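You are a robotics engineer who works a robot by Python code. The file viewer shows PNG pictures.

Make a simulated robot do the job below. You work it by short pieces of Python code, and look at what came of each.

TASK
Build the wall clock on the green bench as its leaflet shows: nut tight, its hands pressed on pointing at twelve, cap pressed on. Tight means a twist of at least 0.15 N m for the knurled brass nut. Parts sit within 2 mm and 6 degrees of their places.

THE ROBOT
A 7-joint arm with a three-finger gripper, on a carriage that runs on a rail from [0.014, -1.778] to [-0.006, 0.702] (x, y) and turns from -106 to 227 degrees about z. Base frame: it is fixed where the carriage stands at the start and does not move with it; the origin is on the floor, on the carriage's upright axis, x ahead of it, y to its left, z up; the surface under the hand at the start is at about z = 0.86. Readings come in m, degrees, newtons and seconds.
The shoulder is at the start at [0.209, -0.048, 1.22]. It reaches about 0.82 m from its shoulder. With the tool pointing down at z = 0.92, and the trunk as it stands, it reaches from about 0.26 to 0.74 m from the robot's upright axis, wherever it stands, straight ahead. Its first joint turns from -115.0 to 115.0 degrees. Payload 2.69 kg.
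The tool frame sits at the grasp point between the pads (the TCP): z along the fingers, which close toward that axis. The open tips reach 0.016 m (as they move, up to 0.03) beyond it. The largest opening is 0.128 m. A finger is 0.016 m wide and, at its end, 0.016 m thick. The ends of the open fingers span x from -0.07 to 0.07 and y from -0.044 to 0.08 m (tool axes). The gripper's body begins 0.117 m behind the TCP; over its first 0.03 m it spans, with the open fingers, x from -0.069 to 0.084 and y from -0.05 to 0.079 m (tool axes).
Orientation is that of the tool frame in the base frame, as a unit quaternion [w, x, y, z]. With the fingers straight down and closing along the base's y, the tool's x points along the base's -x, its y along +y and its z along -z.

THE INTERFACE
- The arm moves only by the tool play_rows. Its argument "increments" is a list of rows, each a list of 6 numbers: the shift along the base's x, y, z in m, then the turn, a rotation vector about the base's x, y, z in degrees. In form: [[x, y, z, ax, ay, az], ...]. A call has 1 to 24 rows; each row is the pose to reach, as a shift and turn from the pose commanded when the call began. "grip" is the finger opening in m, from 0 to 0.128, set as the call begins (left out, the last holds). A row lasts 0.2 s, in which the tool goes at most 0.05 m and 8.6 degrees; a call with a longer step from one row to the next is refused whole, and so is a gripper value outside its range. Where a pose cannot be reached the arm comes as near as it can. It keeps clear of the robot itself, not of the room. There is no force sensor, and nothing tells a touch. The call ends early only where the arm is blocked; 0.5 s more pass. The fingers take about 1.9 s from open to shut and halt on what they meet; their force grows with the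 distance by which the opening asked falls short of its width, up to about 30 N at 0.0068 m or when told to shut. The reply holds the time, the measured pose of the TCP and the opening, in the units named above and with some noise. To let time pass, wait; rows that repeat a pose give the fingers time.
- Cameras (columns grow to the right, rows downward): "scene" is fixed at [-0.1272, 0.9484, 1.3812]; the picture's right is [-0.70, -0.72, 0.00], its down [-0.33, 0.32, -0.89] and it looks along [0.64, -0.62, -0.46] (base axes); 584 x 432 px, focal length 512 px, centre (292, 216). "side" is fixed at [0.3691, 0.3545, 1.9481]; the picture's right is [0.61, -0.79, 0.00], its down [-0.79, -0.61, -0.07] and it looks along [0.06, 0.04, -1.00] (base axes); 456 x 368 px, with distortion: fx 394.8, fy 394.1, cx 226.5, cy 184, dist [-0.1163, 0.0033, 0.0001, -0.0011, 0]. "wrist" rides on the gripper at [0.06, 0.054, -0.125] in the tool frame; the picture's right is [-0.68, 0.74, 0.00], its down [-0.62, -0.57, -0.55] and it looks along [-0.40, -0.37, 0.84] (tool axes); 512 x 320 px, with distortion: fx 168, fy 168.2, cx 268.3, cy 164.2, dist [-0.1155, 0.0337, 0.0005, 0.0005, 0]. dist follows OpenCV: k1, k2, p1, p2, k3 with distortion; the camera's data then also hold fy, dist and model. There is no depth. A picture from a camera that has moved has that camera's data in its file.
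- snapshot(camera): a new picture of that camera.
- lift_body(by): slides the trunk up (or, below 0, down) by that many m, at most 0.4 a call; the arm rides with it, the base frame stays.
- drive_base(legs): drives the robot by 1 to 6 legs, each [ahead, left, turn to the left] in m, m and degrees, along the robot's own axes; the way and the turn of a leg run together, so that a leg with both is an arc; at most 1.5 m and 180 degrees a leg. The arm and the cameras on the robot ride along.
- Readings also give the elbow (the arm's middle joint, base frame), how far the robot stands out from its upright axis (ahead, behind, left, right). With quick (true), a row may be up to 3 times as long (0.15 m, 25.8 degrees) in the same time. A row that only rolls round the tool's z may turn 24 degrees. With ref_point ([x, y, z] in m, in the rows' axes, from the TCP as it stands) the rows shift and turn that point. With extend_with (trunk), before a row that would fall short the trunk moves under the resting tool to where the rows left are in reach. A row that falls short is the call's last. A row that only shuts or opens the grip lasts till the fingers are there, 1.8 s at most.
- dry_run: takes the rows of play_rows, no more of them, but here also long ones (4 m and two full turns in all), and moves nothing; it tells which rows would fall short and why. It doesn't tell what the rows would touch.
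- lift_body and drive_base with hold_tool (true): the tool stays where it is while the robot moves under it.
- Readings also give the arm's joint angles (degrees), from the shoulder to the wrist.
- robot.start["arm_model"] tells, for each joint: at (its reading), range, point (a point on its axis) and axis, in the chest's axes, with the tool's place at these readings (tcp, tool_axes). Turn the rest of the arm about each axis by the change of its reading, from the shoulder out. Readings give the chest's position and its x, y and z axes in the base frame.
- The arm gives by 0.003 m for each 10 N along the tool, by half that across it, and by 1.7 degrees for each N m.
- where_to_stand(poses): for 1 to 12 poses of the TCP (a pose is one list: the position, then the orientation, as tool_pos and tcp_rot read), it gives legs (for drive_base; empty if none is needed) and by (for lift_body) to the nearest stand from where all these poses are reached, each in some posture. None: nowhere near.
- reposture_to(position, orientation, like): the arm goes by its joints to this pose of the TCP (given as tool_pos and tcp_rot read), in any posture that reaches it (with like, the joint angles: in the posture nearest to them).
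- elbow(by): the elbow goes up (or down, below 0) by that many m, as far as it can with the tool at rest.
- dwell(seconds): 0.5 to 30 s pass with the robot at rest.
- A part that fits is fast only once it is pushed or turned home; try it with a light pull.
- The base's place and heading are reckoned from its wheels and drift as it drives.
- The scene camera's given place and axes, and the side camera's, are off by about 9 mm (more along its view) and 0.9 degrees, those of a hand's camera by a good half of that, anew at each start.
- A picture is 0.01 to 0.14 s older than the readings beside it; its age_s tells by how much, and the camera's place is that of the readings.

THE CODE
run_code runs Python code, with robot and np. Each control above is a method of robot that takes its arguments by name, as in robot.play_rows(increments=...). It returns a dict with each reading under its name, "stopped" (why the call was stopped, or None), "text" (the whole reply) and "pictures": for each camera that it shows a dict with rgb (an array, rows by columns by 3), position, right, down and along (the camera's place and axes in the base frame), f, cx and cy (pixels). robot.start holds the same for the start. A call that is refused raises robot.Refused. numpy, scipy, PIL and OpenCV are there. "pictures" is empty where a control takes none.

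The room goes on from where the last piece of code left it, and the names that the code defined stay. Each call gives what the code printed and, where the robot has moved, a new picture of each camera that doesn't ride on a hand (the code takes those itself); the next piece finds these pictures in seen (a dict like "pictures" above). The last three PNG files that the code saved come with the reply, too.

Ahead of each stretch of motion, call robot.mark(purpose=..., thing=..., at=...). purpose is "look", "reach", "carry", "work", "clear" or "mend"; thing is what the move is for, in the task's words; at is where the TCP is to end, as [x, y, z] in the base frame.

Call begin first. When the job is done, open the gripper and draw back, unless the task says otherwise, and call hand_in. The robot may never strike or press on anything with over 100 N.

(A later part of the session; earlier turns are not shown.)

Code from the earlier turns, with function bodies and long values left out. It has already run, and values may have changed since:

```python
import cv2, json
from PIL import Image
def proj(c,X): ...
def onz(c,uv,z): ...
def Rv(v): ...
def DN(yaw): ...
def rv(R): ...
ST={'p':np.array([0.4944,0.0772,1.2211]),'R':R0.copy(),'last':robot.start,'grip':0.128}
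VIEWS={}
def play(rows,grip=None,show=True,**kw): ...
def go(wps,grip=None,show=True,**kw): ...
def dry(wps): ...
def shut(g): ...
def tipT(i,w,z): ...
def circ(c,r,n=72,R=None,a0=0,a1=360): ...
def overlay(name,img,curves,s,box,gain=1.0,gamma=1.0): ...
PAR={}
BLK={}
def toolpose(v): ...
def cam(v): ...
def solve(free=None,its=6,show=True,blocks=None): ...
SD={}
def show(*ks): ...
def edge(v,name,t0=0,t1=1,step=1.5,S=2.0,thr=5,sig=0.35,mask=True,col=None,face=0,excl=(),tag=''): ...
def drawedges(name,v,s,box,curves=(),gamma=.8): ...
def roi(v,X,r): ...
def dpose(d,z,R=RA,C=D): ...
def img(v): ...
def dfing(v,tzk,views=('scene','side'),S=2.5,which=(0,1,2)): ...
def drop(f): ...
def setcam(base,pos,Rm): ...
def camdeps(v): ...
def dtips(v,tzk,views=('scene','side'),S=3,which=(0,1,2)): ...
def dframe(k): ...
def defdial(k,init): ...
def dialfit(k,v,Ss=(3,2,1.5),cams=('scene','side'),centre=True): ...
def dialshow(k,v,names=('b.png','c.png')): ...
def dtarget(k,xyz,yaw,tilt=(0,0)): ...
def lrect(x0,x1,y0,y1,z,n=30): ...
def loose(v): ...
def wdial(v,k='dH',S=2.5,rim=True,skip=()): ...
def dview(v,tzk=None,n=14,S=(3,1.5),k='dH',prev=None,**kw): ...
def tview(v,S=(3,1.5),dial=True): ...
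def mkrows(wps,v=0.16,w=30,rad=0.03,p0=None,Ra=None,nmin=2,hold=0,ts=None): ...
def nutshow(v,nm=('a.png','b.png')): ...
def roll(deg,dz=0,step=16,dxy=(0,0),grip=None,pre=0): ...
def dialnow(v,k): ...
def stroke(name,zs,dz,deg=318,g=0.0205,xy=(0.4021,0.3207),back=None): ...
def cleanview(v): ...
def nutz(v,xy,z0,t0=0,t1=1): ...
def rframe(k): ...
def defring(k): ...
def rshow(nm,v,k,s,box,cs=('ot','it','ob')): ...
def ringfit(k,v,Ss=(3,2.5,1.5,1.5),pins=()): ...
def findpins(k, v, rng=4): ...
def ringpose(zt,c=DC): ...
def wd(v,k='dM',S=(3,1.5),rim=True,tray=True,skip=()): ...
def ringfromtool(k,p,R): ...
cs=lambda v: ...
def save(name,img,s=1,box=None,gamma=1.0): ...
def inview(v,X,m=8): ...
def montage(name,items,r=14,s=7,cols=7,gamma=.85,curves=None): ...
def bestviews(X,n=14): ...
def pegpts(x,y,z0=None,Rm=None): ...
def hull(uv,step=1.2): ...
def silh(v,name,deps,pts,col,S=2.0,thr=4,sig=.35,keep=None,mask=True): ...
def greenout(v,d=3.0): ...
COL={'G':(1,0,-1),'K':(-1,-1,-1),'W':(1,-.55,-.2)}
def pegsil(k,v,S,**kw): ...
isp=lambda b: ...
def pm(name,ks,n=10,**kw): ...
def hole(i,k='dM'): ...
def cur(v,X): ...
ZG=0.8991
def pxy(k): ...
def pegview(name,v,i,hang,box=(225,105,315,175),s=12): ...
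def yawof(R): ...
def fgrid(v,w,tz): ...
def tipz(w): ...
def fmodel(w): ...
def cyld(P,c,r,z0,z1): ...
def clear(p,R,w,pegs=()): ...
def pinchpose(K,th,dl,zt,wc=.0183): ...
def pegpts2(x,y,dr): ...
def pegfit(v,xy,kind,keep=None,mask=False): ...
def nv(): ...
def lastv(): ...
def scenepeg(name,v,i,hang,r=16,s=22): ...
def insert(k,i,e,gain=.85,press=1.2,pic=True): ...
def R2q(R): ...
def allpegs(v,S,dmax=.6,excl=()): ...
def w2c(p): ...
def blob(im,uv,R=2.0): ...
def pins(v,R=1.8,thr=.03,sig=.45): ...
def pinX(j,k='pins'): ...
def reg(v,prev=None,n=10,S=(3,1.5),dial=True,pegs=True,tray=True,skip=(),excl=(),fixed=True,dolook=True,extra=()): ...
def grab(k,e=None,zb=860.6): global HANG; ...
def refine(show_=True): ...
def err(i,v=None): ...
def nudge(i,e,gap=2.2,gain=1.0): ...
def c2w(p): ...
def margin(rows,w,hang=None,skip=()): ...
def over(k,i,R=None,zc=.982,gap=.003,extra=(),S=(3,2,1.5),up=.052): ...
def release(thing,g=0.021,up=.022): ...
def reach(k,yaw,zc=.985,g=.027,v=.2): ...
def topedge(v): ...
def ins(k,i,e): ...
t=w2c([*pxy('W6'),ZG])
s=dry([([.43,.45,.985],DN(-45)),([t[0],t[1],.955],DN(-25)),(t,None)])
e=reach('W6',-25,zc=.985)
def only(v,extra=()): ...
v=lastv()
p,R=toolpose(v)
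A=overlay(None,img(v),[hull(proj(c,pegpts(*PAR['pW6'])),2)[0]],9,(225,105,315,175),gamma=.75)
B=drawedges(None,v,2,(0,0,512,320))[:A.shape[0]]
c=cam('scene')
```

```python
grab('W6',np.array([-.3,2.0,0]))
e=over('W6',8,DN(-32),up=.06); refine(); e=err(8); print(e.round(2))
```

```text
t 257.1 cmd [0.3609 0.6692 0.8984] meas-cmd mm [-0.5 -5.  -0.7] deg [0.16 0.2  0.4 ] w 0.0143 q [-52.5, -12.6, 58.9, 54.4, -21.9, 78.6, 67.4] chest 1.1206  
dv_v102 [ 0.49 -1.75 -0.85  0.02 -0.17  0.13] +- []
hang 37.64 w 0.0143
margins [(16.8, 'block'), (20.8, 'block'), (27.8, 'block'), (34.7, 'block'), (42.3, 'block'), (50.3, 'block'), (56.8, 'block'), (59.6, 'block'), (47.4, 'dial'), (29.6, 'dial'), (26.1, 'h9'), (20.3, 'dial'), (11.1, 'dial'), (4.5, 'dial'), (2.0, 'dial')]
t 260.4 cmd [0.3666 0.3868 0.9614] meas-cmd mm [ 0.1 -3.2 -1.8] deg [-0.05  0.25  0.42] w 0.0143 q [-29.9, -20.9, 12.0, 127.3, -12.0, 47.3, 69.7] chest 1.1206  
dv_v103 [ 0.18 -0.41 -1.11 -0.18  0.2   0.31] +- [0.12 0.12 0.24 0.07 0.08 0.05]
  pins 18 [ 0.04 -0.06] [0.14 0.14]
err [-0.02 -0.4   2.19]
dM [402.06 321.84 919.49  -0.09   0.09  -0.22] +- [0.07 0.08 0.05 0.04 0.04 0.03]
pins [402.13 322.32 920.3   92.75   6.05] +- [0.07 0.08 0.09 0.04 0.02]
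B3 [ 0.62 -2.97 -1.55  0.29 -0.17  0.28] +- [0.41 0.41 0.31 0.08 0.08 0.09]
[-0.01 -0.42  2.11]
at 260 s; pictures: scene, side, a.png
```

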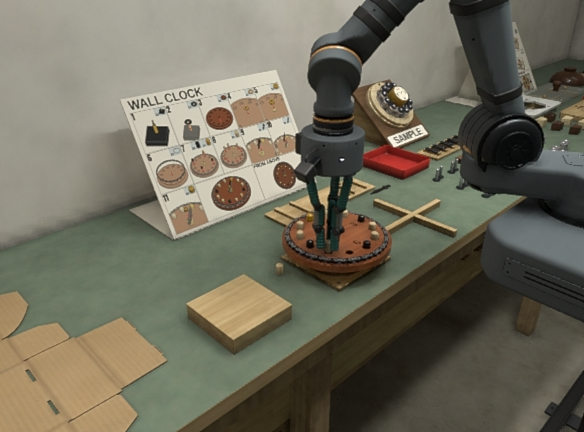

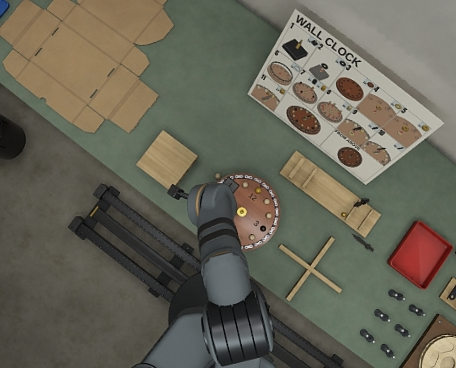

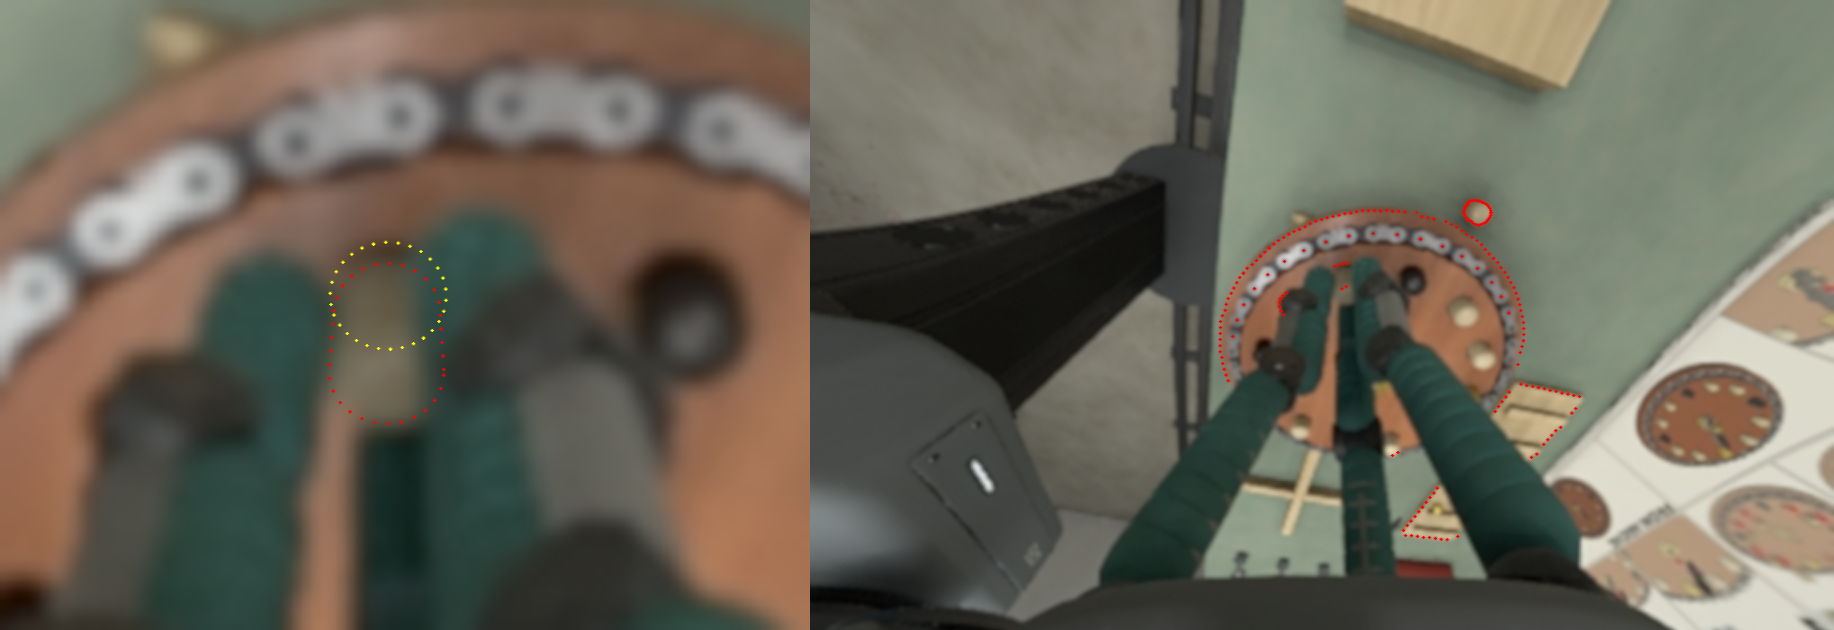

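```python
ins('W6',8,e); release('light peg',.022)
v=lastv(); print(pegfit('v103',PAR['pW7'],'W',keep=greenout('v103')),pegfit('v88',PAR['pW7'],'W'),pegfit('v97',PAR['pW7'],'W'),PAR['pW7'])
K=PAR['pW7'].copy(); azo=np.degrees(np.arctan2(*(K-PAR['dM'][:2])[::-1])); eo=np.r_[np.cos(np.radians(azo)),np.sin(np.radians(azo)),0]; YK=azo-90; print(azo,YK)
for th in (4,6,8,10):
    p,R=pinchpose(K,th,.001,.8725); print(th,(p*1e3).round(1),R[:,2].round(2),clear(p,R,.025,[('K',K)]),clear(p,R,.018,[('K',K)]))
for d in (12,14,16): print(d,clear(np.r_[K*1e-3,ZG]+eo*d*1e-3,DN(YK),.025))
```

```text
t 261.4 cmd [0.3666 0.3872 0.9515] meas-cmd mm [ 0.  -4.2 -0.2] deg [0.06 0.22 0.42] w 0.0143 q [-30.0, -20.9, 13.2, 128.3, -11.2, 44.7, 70.5] chest 1.1205  
dv_v104 [ 0.31 -0.47  0.23 -0.05  0.13  0.22] +- [0.11 0.11 0.23 0.06 0.07 0.05]
  pins 19 [0.1  0.08] [0.15 0.18]
peg bottom [366.97 383.21 912.73] err [ 0.12 -0.18 -6.76]
slip px 0.0
t 263.0 cmd [0.3666 0.3872 0.9735] meas-cmd mm [ 0.8 -4.1 -1.6] deg [0.41 0.6  0.42] w 0.0215 q [-29.5, -20.9, 10.4, 125.8, -12.4, 50.9, 67.8] chest 1.1206  
peg 34 [442.96 430.36  -0.12] [0.27 0.21 0.13]
peg 45 [442.61 431.24   0.15] [0.23 0.2  0.1 ]
peg 43 [443.04 430.21   0.08] [0.41 0.18 0.12]
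[442.9562 430.3591] [442.6102 431.2394] [443.043  430.2137] [442.5566 430.81  ]
69.61363201187767 -20.38636798812233
4 [446.6 441.6 900.5] [-0.02 -0.07 -1.  ] {'dial': 2.8, 'bench': 8.6, 'K': 2.5} {'dial': 3.9, 'bench': 9.5, 'K': -0.5}
6 [446.9 442.5 900.1] [-0.04 -0.1  -0.99] {'dial': 4.1, 'bench': 7.4, 'K': 2.5} {'dial': 5.2, 'bench': 8.3, 'K': -0.5}
8 [447.3 443.4 899.7] [-0.05 -0.13 -0.99] {'dial': 5.4, 'bench': 6.1, 'K': 2.5} {'dial': 6.5, 'bench': 7.2, 'K': -0.5}
10 [447.6 444.3 899.2] [-0.06 -0.16 -0.98] {'dial': 6.7, 'bench': 4.8, 'K': 2.5} {'dial': 7.8, 'bench': 6.0, 'K': -0.5}
12 {'dial': 2.5, 'bench': 9.2}
14 {'dial': 4.5, 'bench': 9.2}
16 {'dial': 6.4, 'bench': 9.2}
at 263 s; pictures: scene, side, b.png
```

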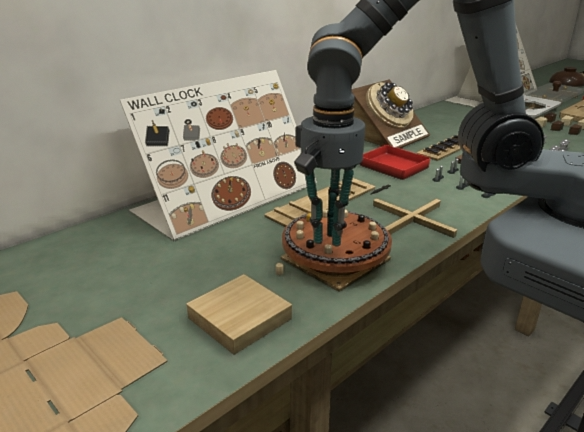

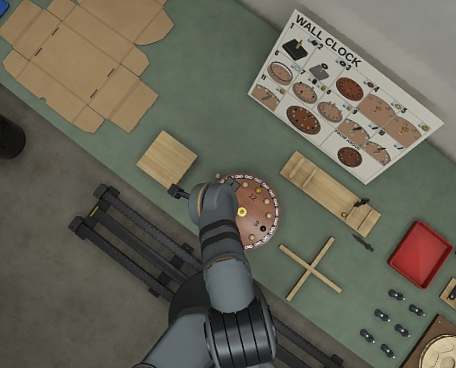

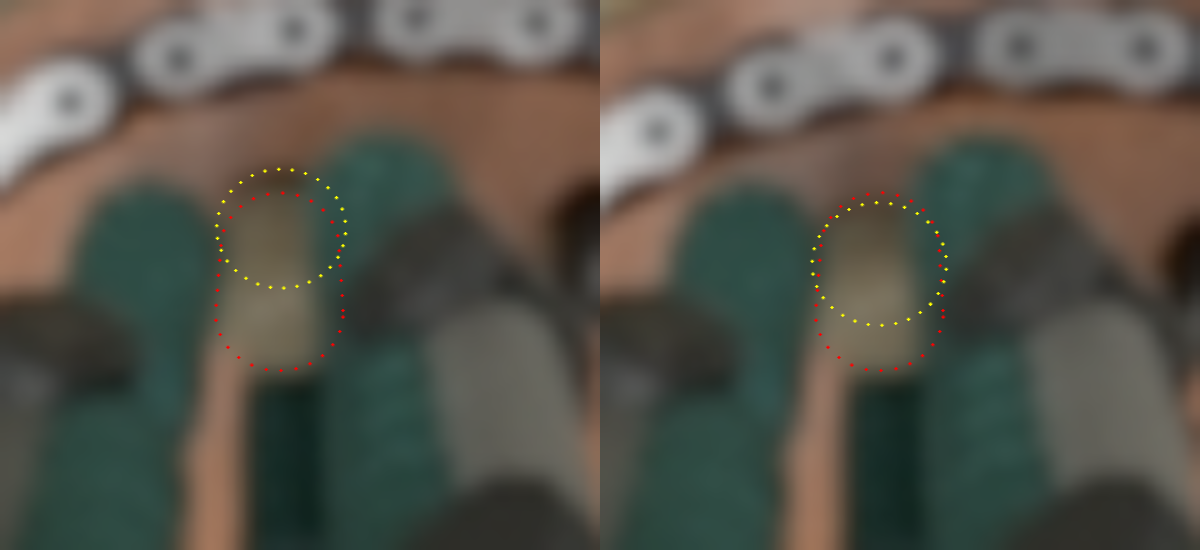

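```python
K=np.array([442.75,430.65]); PAR['pW7']=K.copy()
pK,RK=pinchpose(K,7,.001,.8715); ax=RK[:,2]
robot.mark(purpose='reach',thing='light peg',at=[float(x) for x in w2c(pK)])
p0=ST['p']; far=w2c(pK-ax*.08+eo*.004); pre=w2c(pK-ax*.014+eo*.0008)
m1=p0+(far-p0)*.2; m1[2]=.985
wps=[(m1,None,.12),(far,RK,.14),(w2c(pK-ax*.045+eo*.003),None,.12),(pre,None,.05)]
rows=mkrows(wps,w=34); print(margin(rows,.026)[1::2])
play(rows,grip=.026)
v=nv(); p,R=reg(v,excl=('W7',)); Kf=pegfit(v,K,'W',mask=True)
print('true',(p*1e3).round(2),'want',((pK-ax*.014)*1e3).round(2),clear(p,R,.026,[('K',K)]),clear(p+ax*.014,R,.026,[('K',K)]))
c=cam(v); A=overlay(None,img(v),[hull(proj(c,pegpts(*K)),2)[0]],9,(225,105,315,175),gamma=.75); B=drawedges(None,v,2,(0,0,512,320))[:A.shape[0]]
Image.fromarray(np.hstack([A,B])).save('c.png')
c=cam('scene'); overlay('b.png',img('scene@'+v),[hull(proj(c,pegpts(*K)),1)[0]]+[proj(c,p+circ(tipT(i,.026,.0293),.0078,20)@R.T) for i in range(3)],14,roi('scene',[.443,.431,.89],32),gamma=.7)
```

```text
[(12.7, 'h8'), (17.4, 'h9'), (20.0, 'h9'), (24.5, 'h10'), (30.6, 'dial'), (25.6, 'dial'), (15.0, 'dial'), (11.9, 'dial'), (10.6, 'dial'), (7.8, 'W7'), (5.5, 'W7')]
t 265.6 cmd [0.4481 0.4481 0.9139] meas-cmd mm [ 2.  -3.3 -1. ] deg [0.21 0.45 0.05] w 0.0255 q [-31.1, -17.1, 39.0, 93.2, -19.8, 63.8, 52.7] chest 1.1206  
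dv_v105 [ 0.48 -0.33 -0.04  0.17  0.35  0.06] +- [0.19 0.23 0.28 0.07 0.07 0.06]
  pins 8 [-0.03  0.12] [0.14 0.12]
peg 28 [442.62 431.27   0.09] [0.24 0.25 0.14]
true [448.43 444.75 913.02] want [447.87 444.44 912.77] {'dial': 8.5, 'bench': 19.9, 'K': 5.6} {'dial': 4.6, 'bench': 6.0, 'K': 2.5}
at 266 s; pictures: scene, side, c.png, b.png
```

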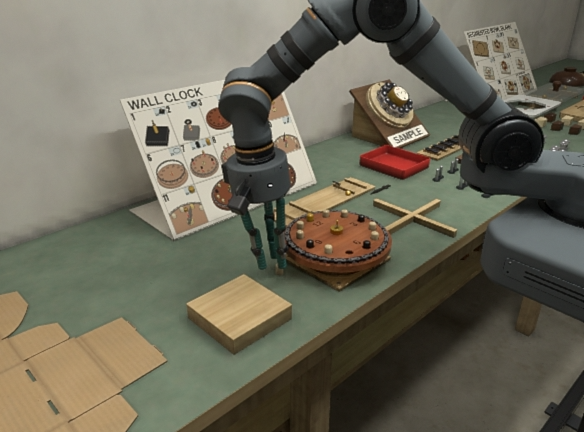

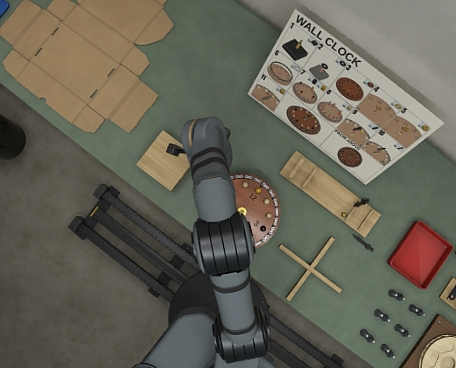

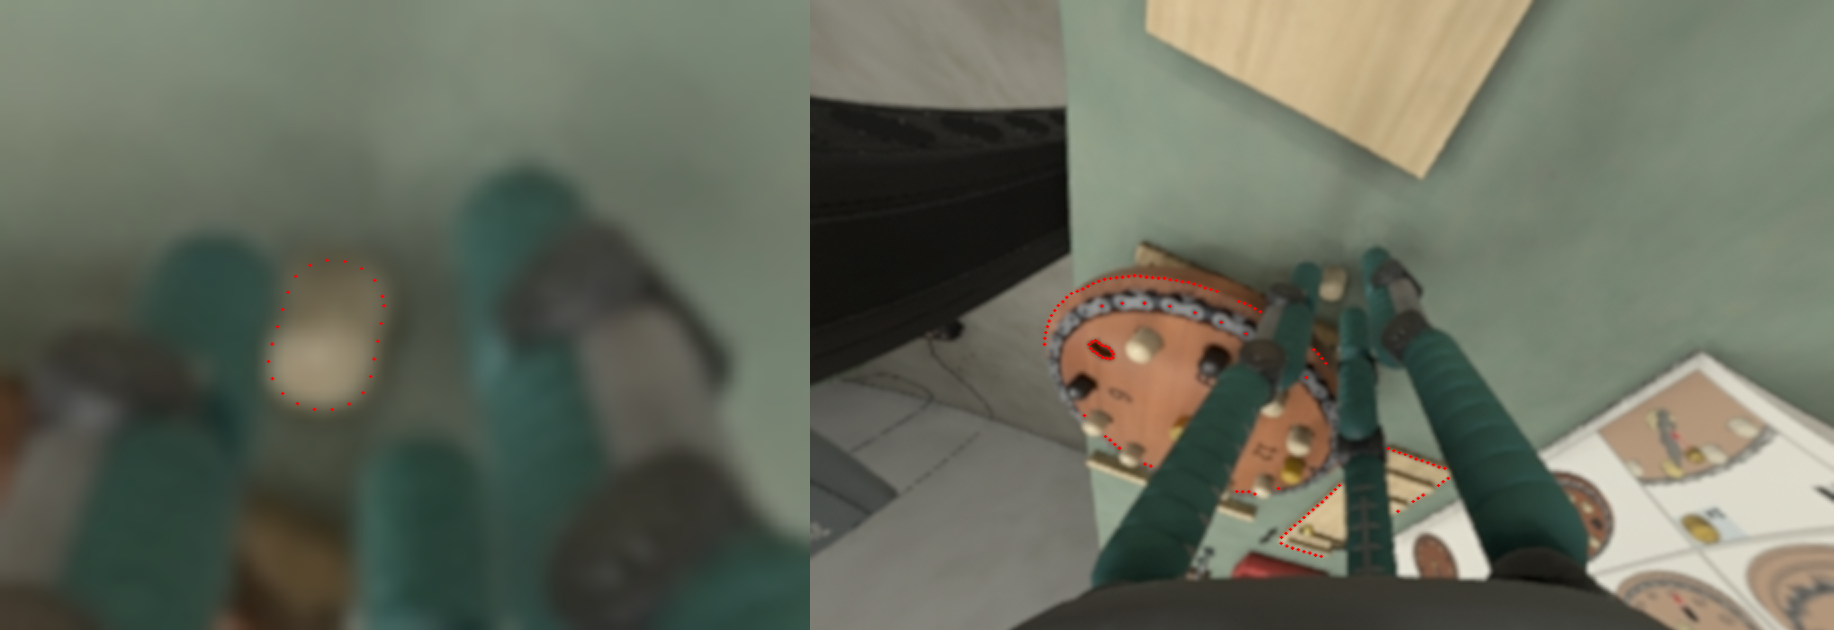

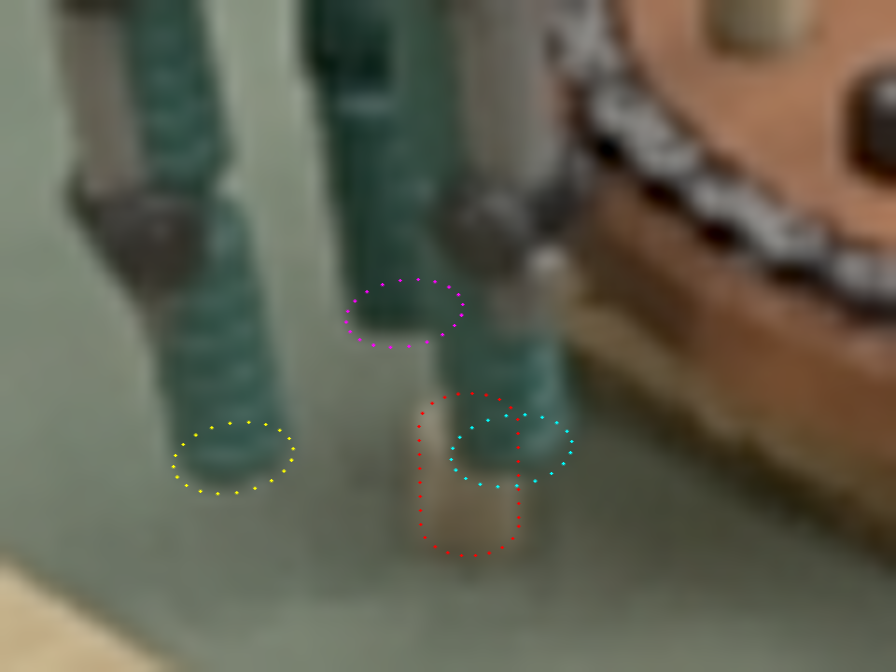

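```python
K=np.array([442.7,430.9]); pK,RK=pinchpose(K,7,.001,.8715); v0=lastv()
tgt=ST['p']+(pK-toolpose(v0)[0])
go([(tgt-ax*.008,None),(tgt,None)],v=.03)
shut(0.0135)
v=nv(); p,R=reg(v,prev=v0,excl=('W7',)); w=ST['last']['width']
print('true',(p*1e3).round(2),'want',(pK*1e3).round(2),clear(p,R,w,[('K',K)]))
c=cam(v); overlay('c.png',img(v),[hull(proj(c,pegpts(*K)),2)[0]],9,(225,105,315,175),gamma=.75)
c=cam('scene'); overlay('b.png',img('scene@'+v),[hull(proj(c,pegpts(*K)),1)[0]],14,roi('scene',[.443,.431,.88],28),gamma=.7)
```

```text
t 266.8 cmd [0.4469 0.4465 0.8997] meas-cmd mm [ 0.2 -3.4 -0.6] deg [0.34 0.55 0.05] w 0.0255 q [-31.0, -17.4, 40.3, 94.6, -18.8, 60.6, 54.0] chest 1.1206  
t 268.0 cmd [0.4469 0.4465 0.8997] meas-cmd mm [ 0.3 -3.3 -1.3] deg [0.34 0.55 0.05] w 0.0167 q [-31.0, -17.3, 40.3, 94.6, -18.8, 60.6, 53.9] chest 1.1206  
dv_v106 [ 0.88  0.08  0.24  0.17  0.39 -0.  ] +- [0.18 0.24 0.27 0.07 0.06 0.06]
  pins 8 [-0.01  0.21] [0.12 0.07]
true [447.67 443.57 899.14] want [447.23 443.09 898.87] {'dial': 6.5, 'bench': 7.3, 'K': -1.0}
at 268 s; pictures: scene, side, c.png, b.png
```

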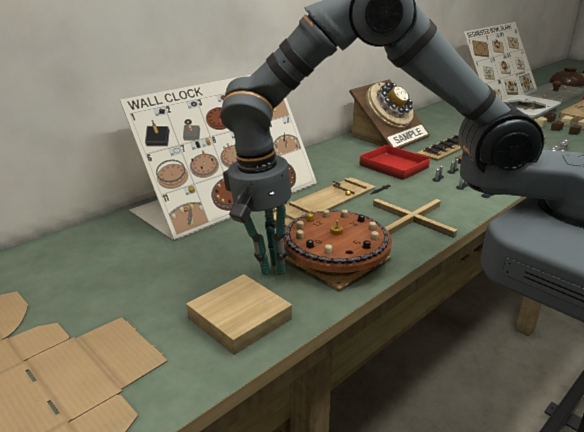

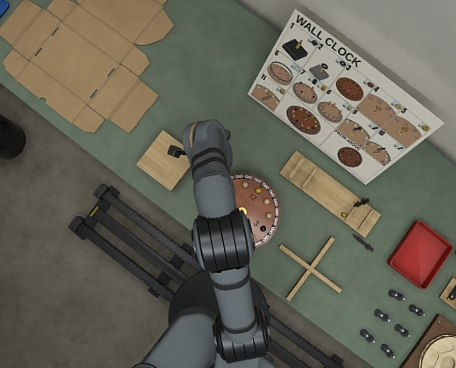

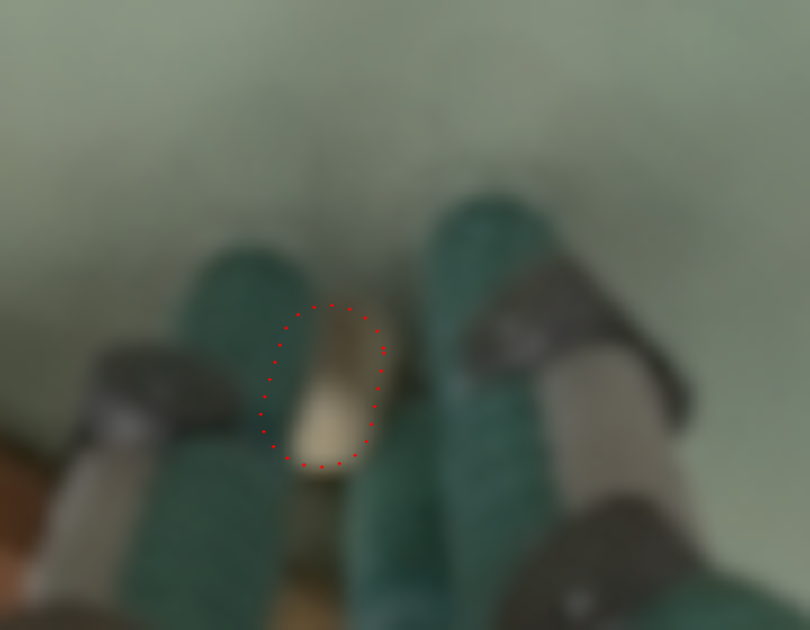

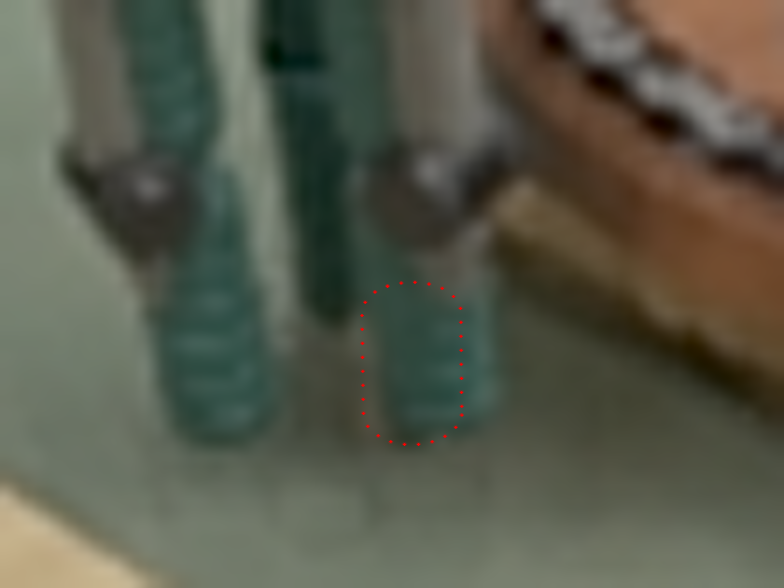

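```python
p0=ST['p'].copy(); D=eo*.017; v0=lastv()
robot.mark(purpose='carry',thing='light peg',at=[float(x) for x in p0+D])
go([(p0+D*.08+[0,0,.0025],None,.02),(p0+D+[0,0,.0025],None,.05),(p0+D,None,.015)])
robot.mark(purpose='reach',thing='light peg',at=[*map(float,w2c(np.r_[K*1e-3,ZG]+D))])
shut(0.026)
v=nv(); p,R=reg(v,prev=v0,excl=('W7',)); K2=K+(p-toolpose(v0)[0])[:2]*1e3; print(K2); K2f=pegfit(v,K2,'W',mask=True)
c=cam(v); overlay('c.png',img(v),[hull(proj(c,pegpts(*K2)),2)[0]],9,(225,105,315,175),gamma=.75)
c=cam('scene'); overlay('b.png',img('scene@'+v),[hull(proj(c,pegpts(*K2)),1)[0]],14,roi('scene',[.448,.446,.88],28),gamma=.7)
```

```text
t 269.2 cmd [0.4528 0.4624 0.8997] meas-cmd mm [ 1.8 -3.2  0.2] deg [0.34 0.55 0.05] w 0.0167 q [-32.2, -16.5, 42.8, 89.1, -19.9, 64.2, 53.0] chest 1.1206  
t 270.0 cmd [0.4528 0.4624 0.8997] meas-cmd mm [ 1.5 -3.2  0.4] deg [0.21 0.45 0.05] w 0.0257 q [-32.2, -16.6, 42.7, 89.3, -19.8, 64.1, 53.0] chest 1.1206  
dv_v107 [ 0.56 -0.95  0.35  0.05  0.35  0.04] +- [0.22 0.26 0.27 0.07 0.06 0.07]
  pins 5 [0.12 0.22] [0.1  0.17]
[448.2285 445.8317]
peg 26 [448.61 446.64   0.21] [0.22 0.22 0.12]
at 270 s; pictures: scene, side, c.png, b.png
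```

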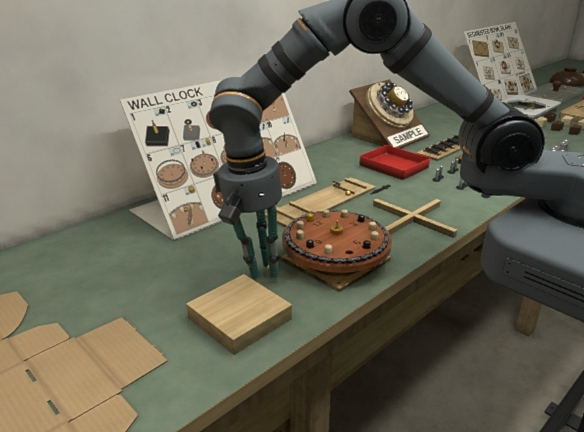

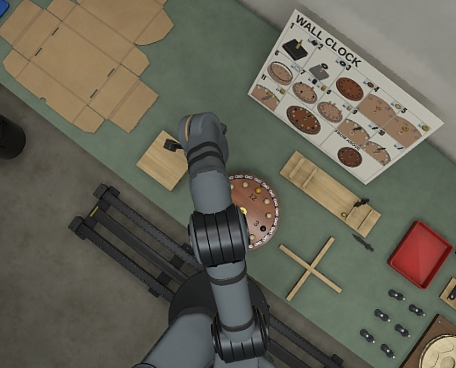

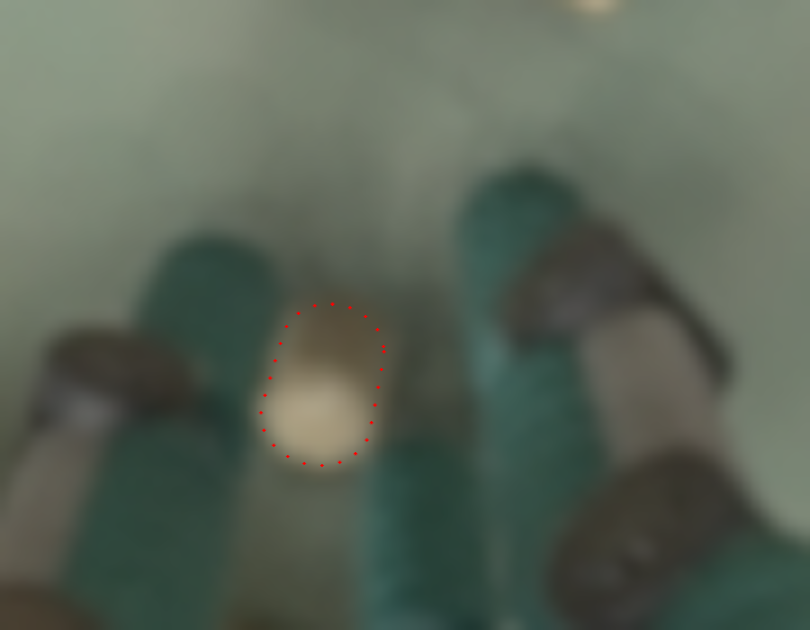

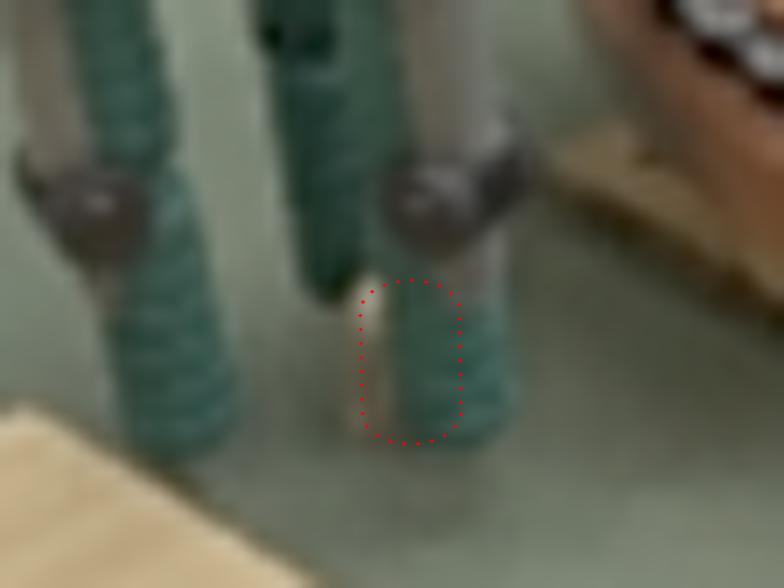

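```python
K2=np.array([448.5,446.4]); PAR['pW7']=K2.copy()
Rn=DN(YK); tz=tipz(.026); t0=ST['p']+ST['R'][:,2]*tz; t1=w2c(np.r_[K2*1e-3,ZG-.0003])-[0,0,tz]
rows=[]; n=4
for j in range(1,n+1):
    a=j/n; a=a*a*(3-2*a); Rj=Rv(a*rv(Rn@ST['R'].T))@ST['R']; tj=t0+a*(t1-t0); rows.append((tj-Rj[:,2]*tz,Rj))
print(margin(rows,.026))
play(rows)
v=nv(); p,R=reg(v,excl=('W7',)); q=pegfit(v,K2,'W',mask=True); e=np.r_[q-(p*1e3+R[:,2]*34)[:2],p[2]*1e3-ZG*1e3]; print(e.round(2))
c=cam(v); overlay('c.png',img(v),[hull(proj(c,pegpts(*q)),2)[0]],9,(225,105,315,175),gamma=.75)
assert np.linalg.norm(e[:2])<2.5
grab('W7',e*.8)
e=over('W7',7,DN(-8)); refine(); e=err(7); print(e.round(2))
```

```text
[(2.5, 'W7'), (2.6, 'W7'), (2.9, 'W7'), (3.3, 'W7'), (3.9, 'W7'), (4.9, 'W7'), (5.3, 'W7'), (5.8, 'W7')]
t 271.4 cmd [0.4484 0.4493 0.8999] meas-cmd mm [ 0.4 -4.2  0.3] deg [0.53 0.37 0.1 ] w 0.0257 q [-28.2, -19.4, 35.7, 103.6, -11.5, 47.3, 54.8] chest 1.1206  
dv_v108 [-0.02 -0.89 -0.49  0.11  0.33 -0.  ] +- [0.16 0.19 0.25 0.08 0.06 0.06]
  pins 12 [-0.02  0.11] [0.08 0.14]
peg 23 [448.67 445.94  -0.21] [0.26 0.23 0.16]
[ 0.49  0.29 -0.5 ]
t 272.6 cmd [0.4484 0.4493 0.8999] meas-cmd mm [ 0.5 -4.1  0.3] deg [0.53 0.37 0.1 ] w 0.0133 q [-28.2, -19.4, 35.7, 103.6, -11.5, 47.3, 54.8] chest 1.1206  
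dv_v109 [ 0.39 -0.76 -0.14  0.17  0.3  -0.01] +- [0.15 0.19 0.25 0.08 0.06 0.06]
  pins 13 [-0.06  0.18] [0.16 0.15]
hang 38.18 w 0.0133
margins [(8.8, 'dial'), (13.0, 'dial'), (15.0, 'dial'), (24.8, 'dial'), (26.1, 'dial'), (15.8, 'h9'), (15.2, 'h8'), (15.2, 'h8'), (19.8, 'dial'), (10.9, 'dial'), (4.4, 'dial'), (2.0, 'dial')]
t 275.4 cmd [0.3405 0.3613 0.9625] meas-cmd mm [-0.1 -4.6 -0.6] deg [0.37 0.32 0.2 ] w 0.0133 q [-26.3, -27.6, 6.5, 134.8, -11.0, 45.0, 49.4] chest 1.1206  
dv_v110 [ 0.28  0.07 -0.2   0.04  0.24  0.07] +- [0.13 0.13 0.26 0.08 0.09 0.07]
  pins 18 [0.07 0.03] [0.11 0.17]
err [0.03 0.18 3.1 ]
dM [402.15 322.01 919.51  -0.07   0.09  -0.26] +- [0.07 0.09 0.05 0.04 0.03 0.03]
pins [402.21 322.49 920.33  92.75   6.02] +- [0.07 0.09 0.09 0.03 0.03]
B3 [ 0.71 -2.81 -1.58  0.28 -0.12  0.26] +- [0.37 0.37 0.28 0.07 0.07 0.08]
[0.04 0.19 3.12]
at 275 s; pictures: scene, side, c.png, a.png
```

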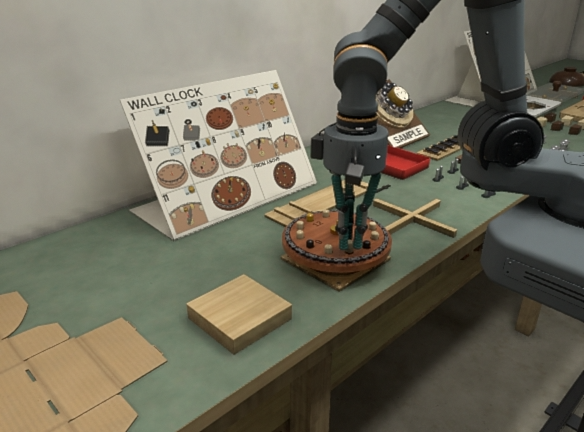

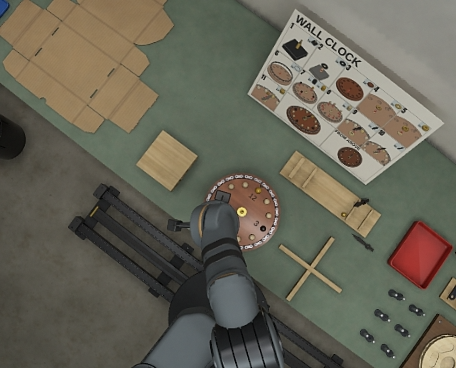

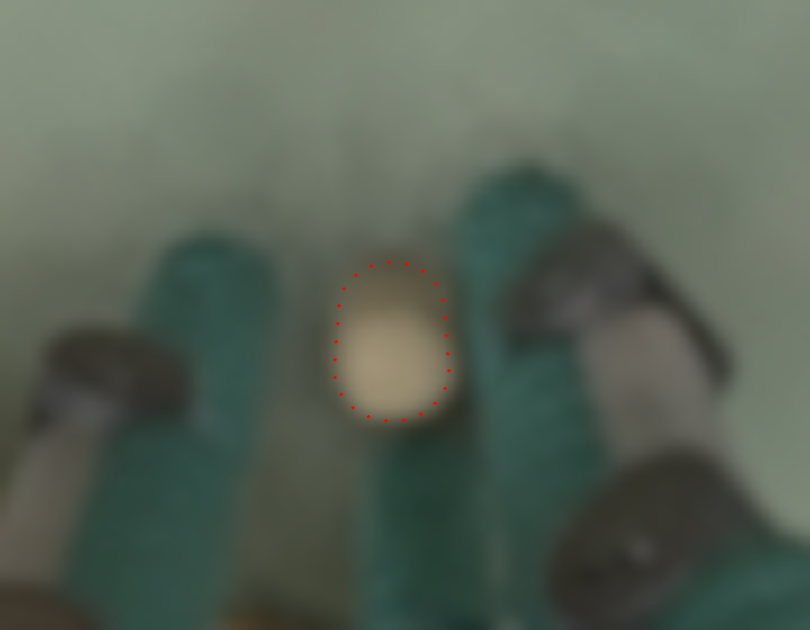

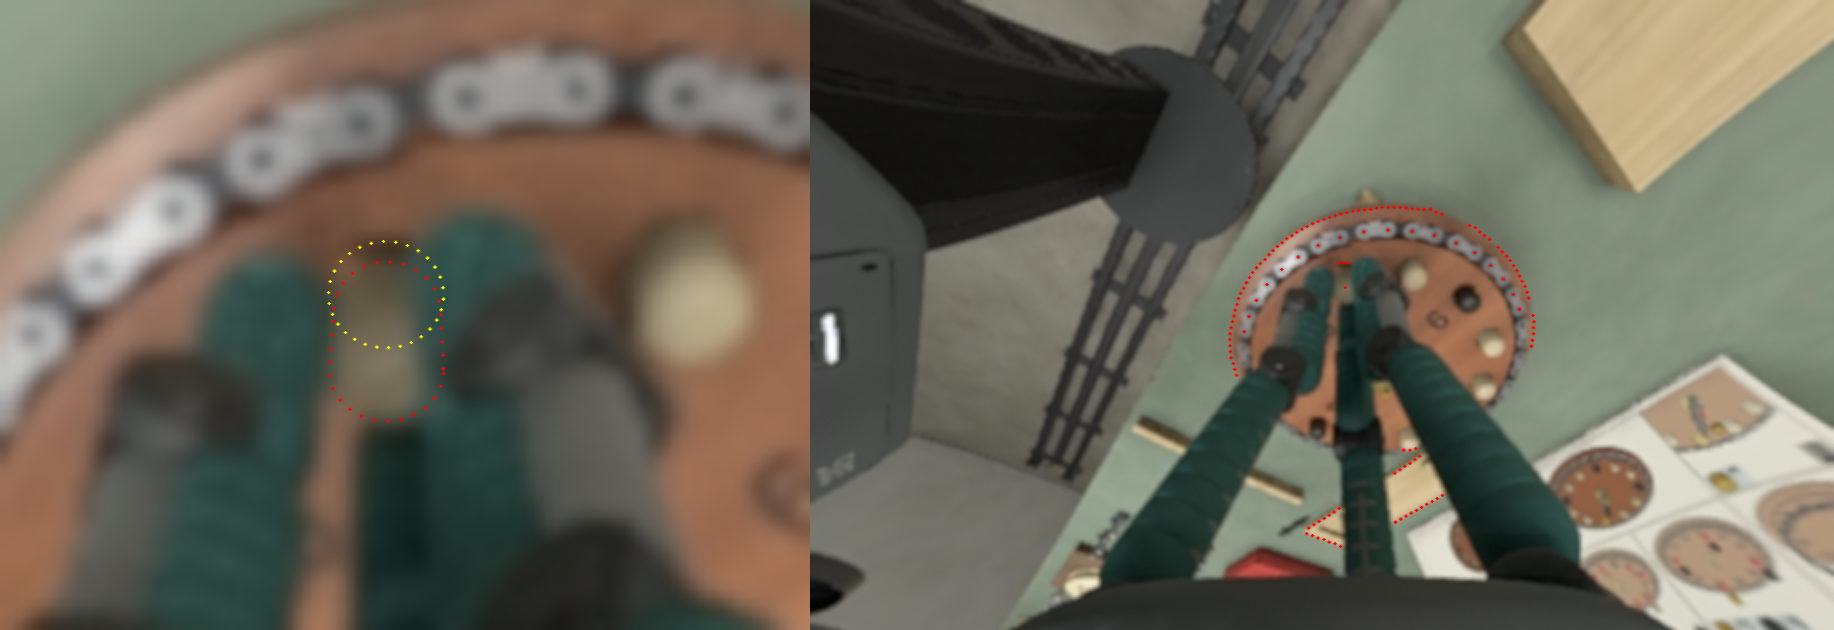

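```python
ins('W7',7,e); release('light peg',.022)
v=nv(); reg(v)
def rectify(v,x0,x1,y0,y1,z,res=.2):
    xs=np.arange(x0,x1,res); ys=np.arange(y1,y0,-res); X,Y=np.meshgrid(xs,ys); P=np.stack([X,Y,np.full_like(X,z)],-1).reshape(-1,3)*1e-3
    uv=proj(cam(v),P).reshape(*X.shape,2).astype(np.float32)
    return cv2.remap(np.asarray(img(v),np.float32),uv[...,0],uv[...,1],cv2.INTER_CUBIC)
def rmont(name,vs,x0,x1,y0,y1,z,res=.25,cols=4,gamma=.7,grid=10,marks=()):
    T=[]
    for v in vs:
        t=np.ascontiguousarray(np.clip(255*(np.clip(rectify(v,x0,x1,y0,y1,z,res),0,255)/255)**gamma,0,255).astype(np.uint8))
        if grid:
            for x in np.arange(np.ceil(x0/grid)*grid,x1,grid):
                for y in np.arange(np.ceil(y0/grid)*grid,y1,grid): cv2.circle(t,(int((x-x0)/res),int((y1-y)/res)),1,(255,0,0) if x%50 and y%50 else (0,0,255),-1)
        for M in marks:
            M=np.atleast_2d(M); q=np.array([onz(cam(v),uv,z*1e-3) for uv in proj(cam(v),M*1e-3)])*1e3
            for x,y,_ in q: cv2.circle(t,(int(round((x-x0)/res)),int(round((y1-y)/res))),1,(255,255,0),-1)
        cv2.putText(t,v+' cam %s'%(cam(v)['position']*1e3).round(0).astype(int),(3,14),0,.42,(255,255,255),1); T.append(t)
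    while len(T)%cols: T.append(np.zeros_like(T[0]))
    Image.fromarray(np.vstack([np.hstack(T[i:i+cols]) for i in range(0,len(T),cols)])).save(name)
GV=[v for v in VIEWS if 'dv_'+v in PAR and np.any(PAR['dv_'+v]!=0) and 'cmd' in VIEWS[v]]
X=[.62,.075,.874]; vs=bestviews(X,30); print([(v,round(inview(v,X)[1],3)) for v in vs])
rmont('m1.png',['v26','v19','v20','v25','v45','v47','v50','v0','side@'+lastv()],550,680,35,115,874,cols=3)
X=[.542,-.005,.863]; vs=bestviews(X,30); print([(v,round(inview(v,X)[1],3)) for v in vs])
rmont('m2.png',['v45','v47','v26','v19','v25','v50','v0','side@'+lastv()],510,575,-55,50,863,res=.2,cols=4)
```

```text
t 276.7 cmd [0.3404 0.3611 0.9516] meas-cmd mm [ 0.8 -3.2  0.3] deg [0.25 0.33 0.09] w 0.0133 q [-26.3, -27.5, 8.2, 135.8, -10.1, 41.8, 50.2] chest 1.1206  
dv_v111 [ 0.2  -0.03  0.31  0.01  0.23 -0.  ] +- [0.12 0.12 0.25 0.08 0.09 0.07]
  pins 18 [0.08 0.08] [0.12 0.18]
peg bottom [340.88 357.7  912.23] err [-0.02 -0.05 -7.28]
slip px 0.0
t 278.3 cmd [0.3404 0.3611 0.9736] meas-cmd mm [ 0.8 -4.9  0.7] deg [0.36 0.2  0.2 ] w 0.0216 q [-26.1, -27.6, 4.6, 133.5, -12.1, 48.6, 48.3] chest 1.1206  
dv_v112 [ 0.93 -0.58  0.22  0.11  0.11  0.06] +- [0.15 0.14 0.29 0.08 0.09 0.07]
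  pins 18 [0.05 0.13] [0.12 0.16]
[('v26', np.float64(0.161)), ('v30', np.float64(0.162)), ('v29', np.float64(0.162)), ('v27', np.float64(0.164)), ('v28', np.float64(0.174)), ('v60', np.float64(0.277)), ('v59', np.float64(0.277)), ('v2', np.float64(0.29)), ('v57', np.float64(0.298)), ('v58', np.float64(0.298)), ('v56', np.float64(0.302)), ('v61', np.float64(0.309)), ('v62', np.float64(0.309)), ('v49', np.float64(0.317)), ('v50', np.float64(0.318)), ('v48', np.float64(0.324)), ('v96', np.float64(0.354)), ('v52', np.float64(0.354)), ('v51', np.float64(0.354)), ('v95', np.float64(0.361)), ('v1', np.float64(0.37)), ('v94', np.float64(0.375)), ('v100', np.float64(0.379)), ('v55', np.float64(0.382)), ('v99', np.float64(0.384)), ('v54', np.float64(0.384)), ('v53', np.float64(0.389)), ('v64', np.float64(0.393)), ('v63', np.float64(0.398)), ('v65', np.float64(0.421))]
[('v47', np.float64(0.2)), ('v45', np.float64(0.201)), ('v3g', np.float64(0.368)), ('v3', np.float64(0.368)), ('v49', np.float64(0.378)), ('v50', np.float64(0.378)), ('v48', np.float64(0.384)), ('v1', np.float64(0.397)), ('v96', np.float64(0.4)), ('v95', np.float64(0.407)), ('v94', np.float64(0.418)), ('v37b', np.float64(0.431)), ('v36', np.float64(0.432)), ('v43', np.float64(0.435)), ('v44', np.float64(0.436)), ('v35', np.float64(0.436)), ('v55', np.float64(0.443)), ('v83', np.float64(0.444)), ('v54', np.float64(0.445)), ('v53', np.float64(0.449)), ('v82', np.float64(0.45)), ('v41b', np.float64(0.452)), ('v87', np.float64(0.458)), ('v86', np.float64(0.463)), ('v4', np.float64(0.472)), ('v42', np.float64(0.484)), ('v39b', np.float64(0.484)), ('v8', np.float64(0.506)), ('v0', np.float64(0.52)), ('v111', np.float64(0.538))]
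at 278 s; pictures: scene, side, b.png, m1.png, m2.png
```

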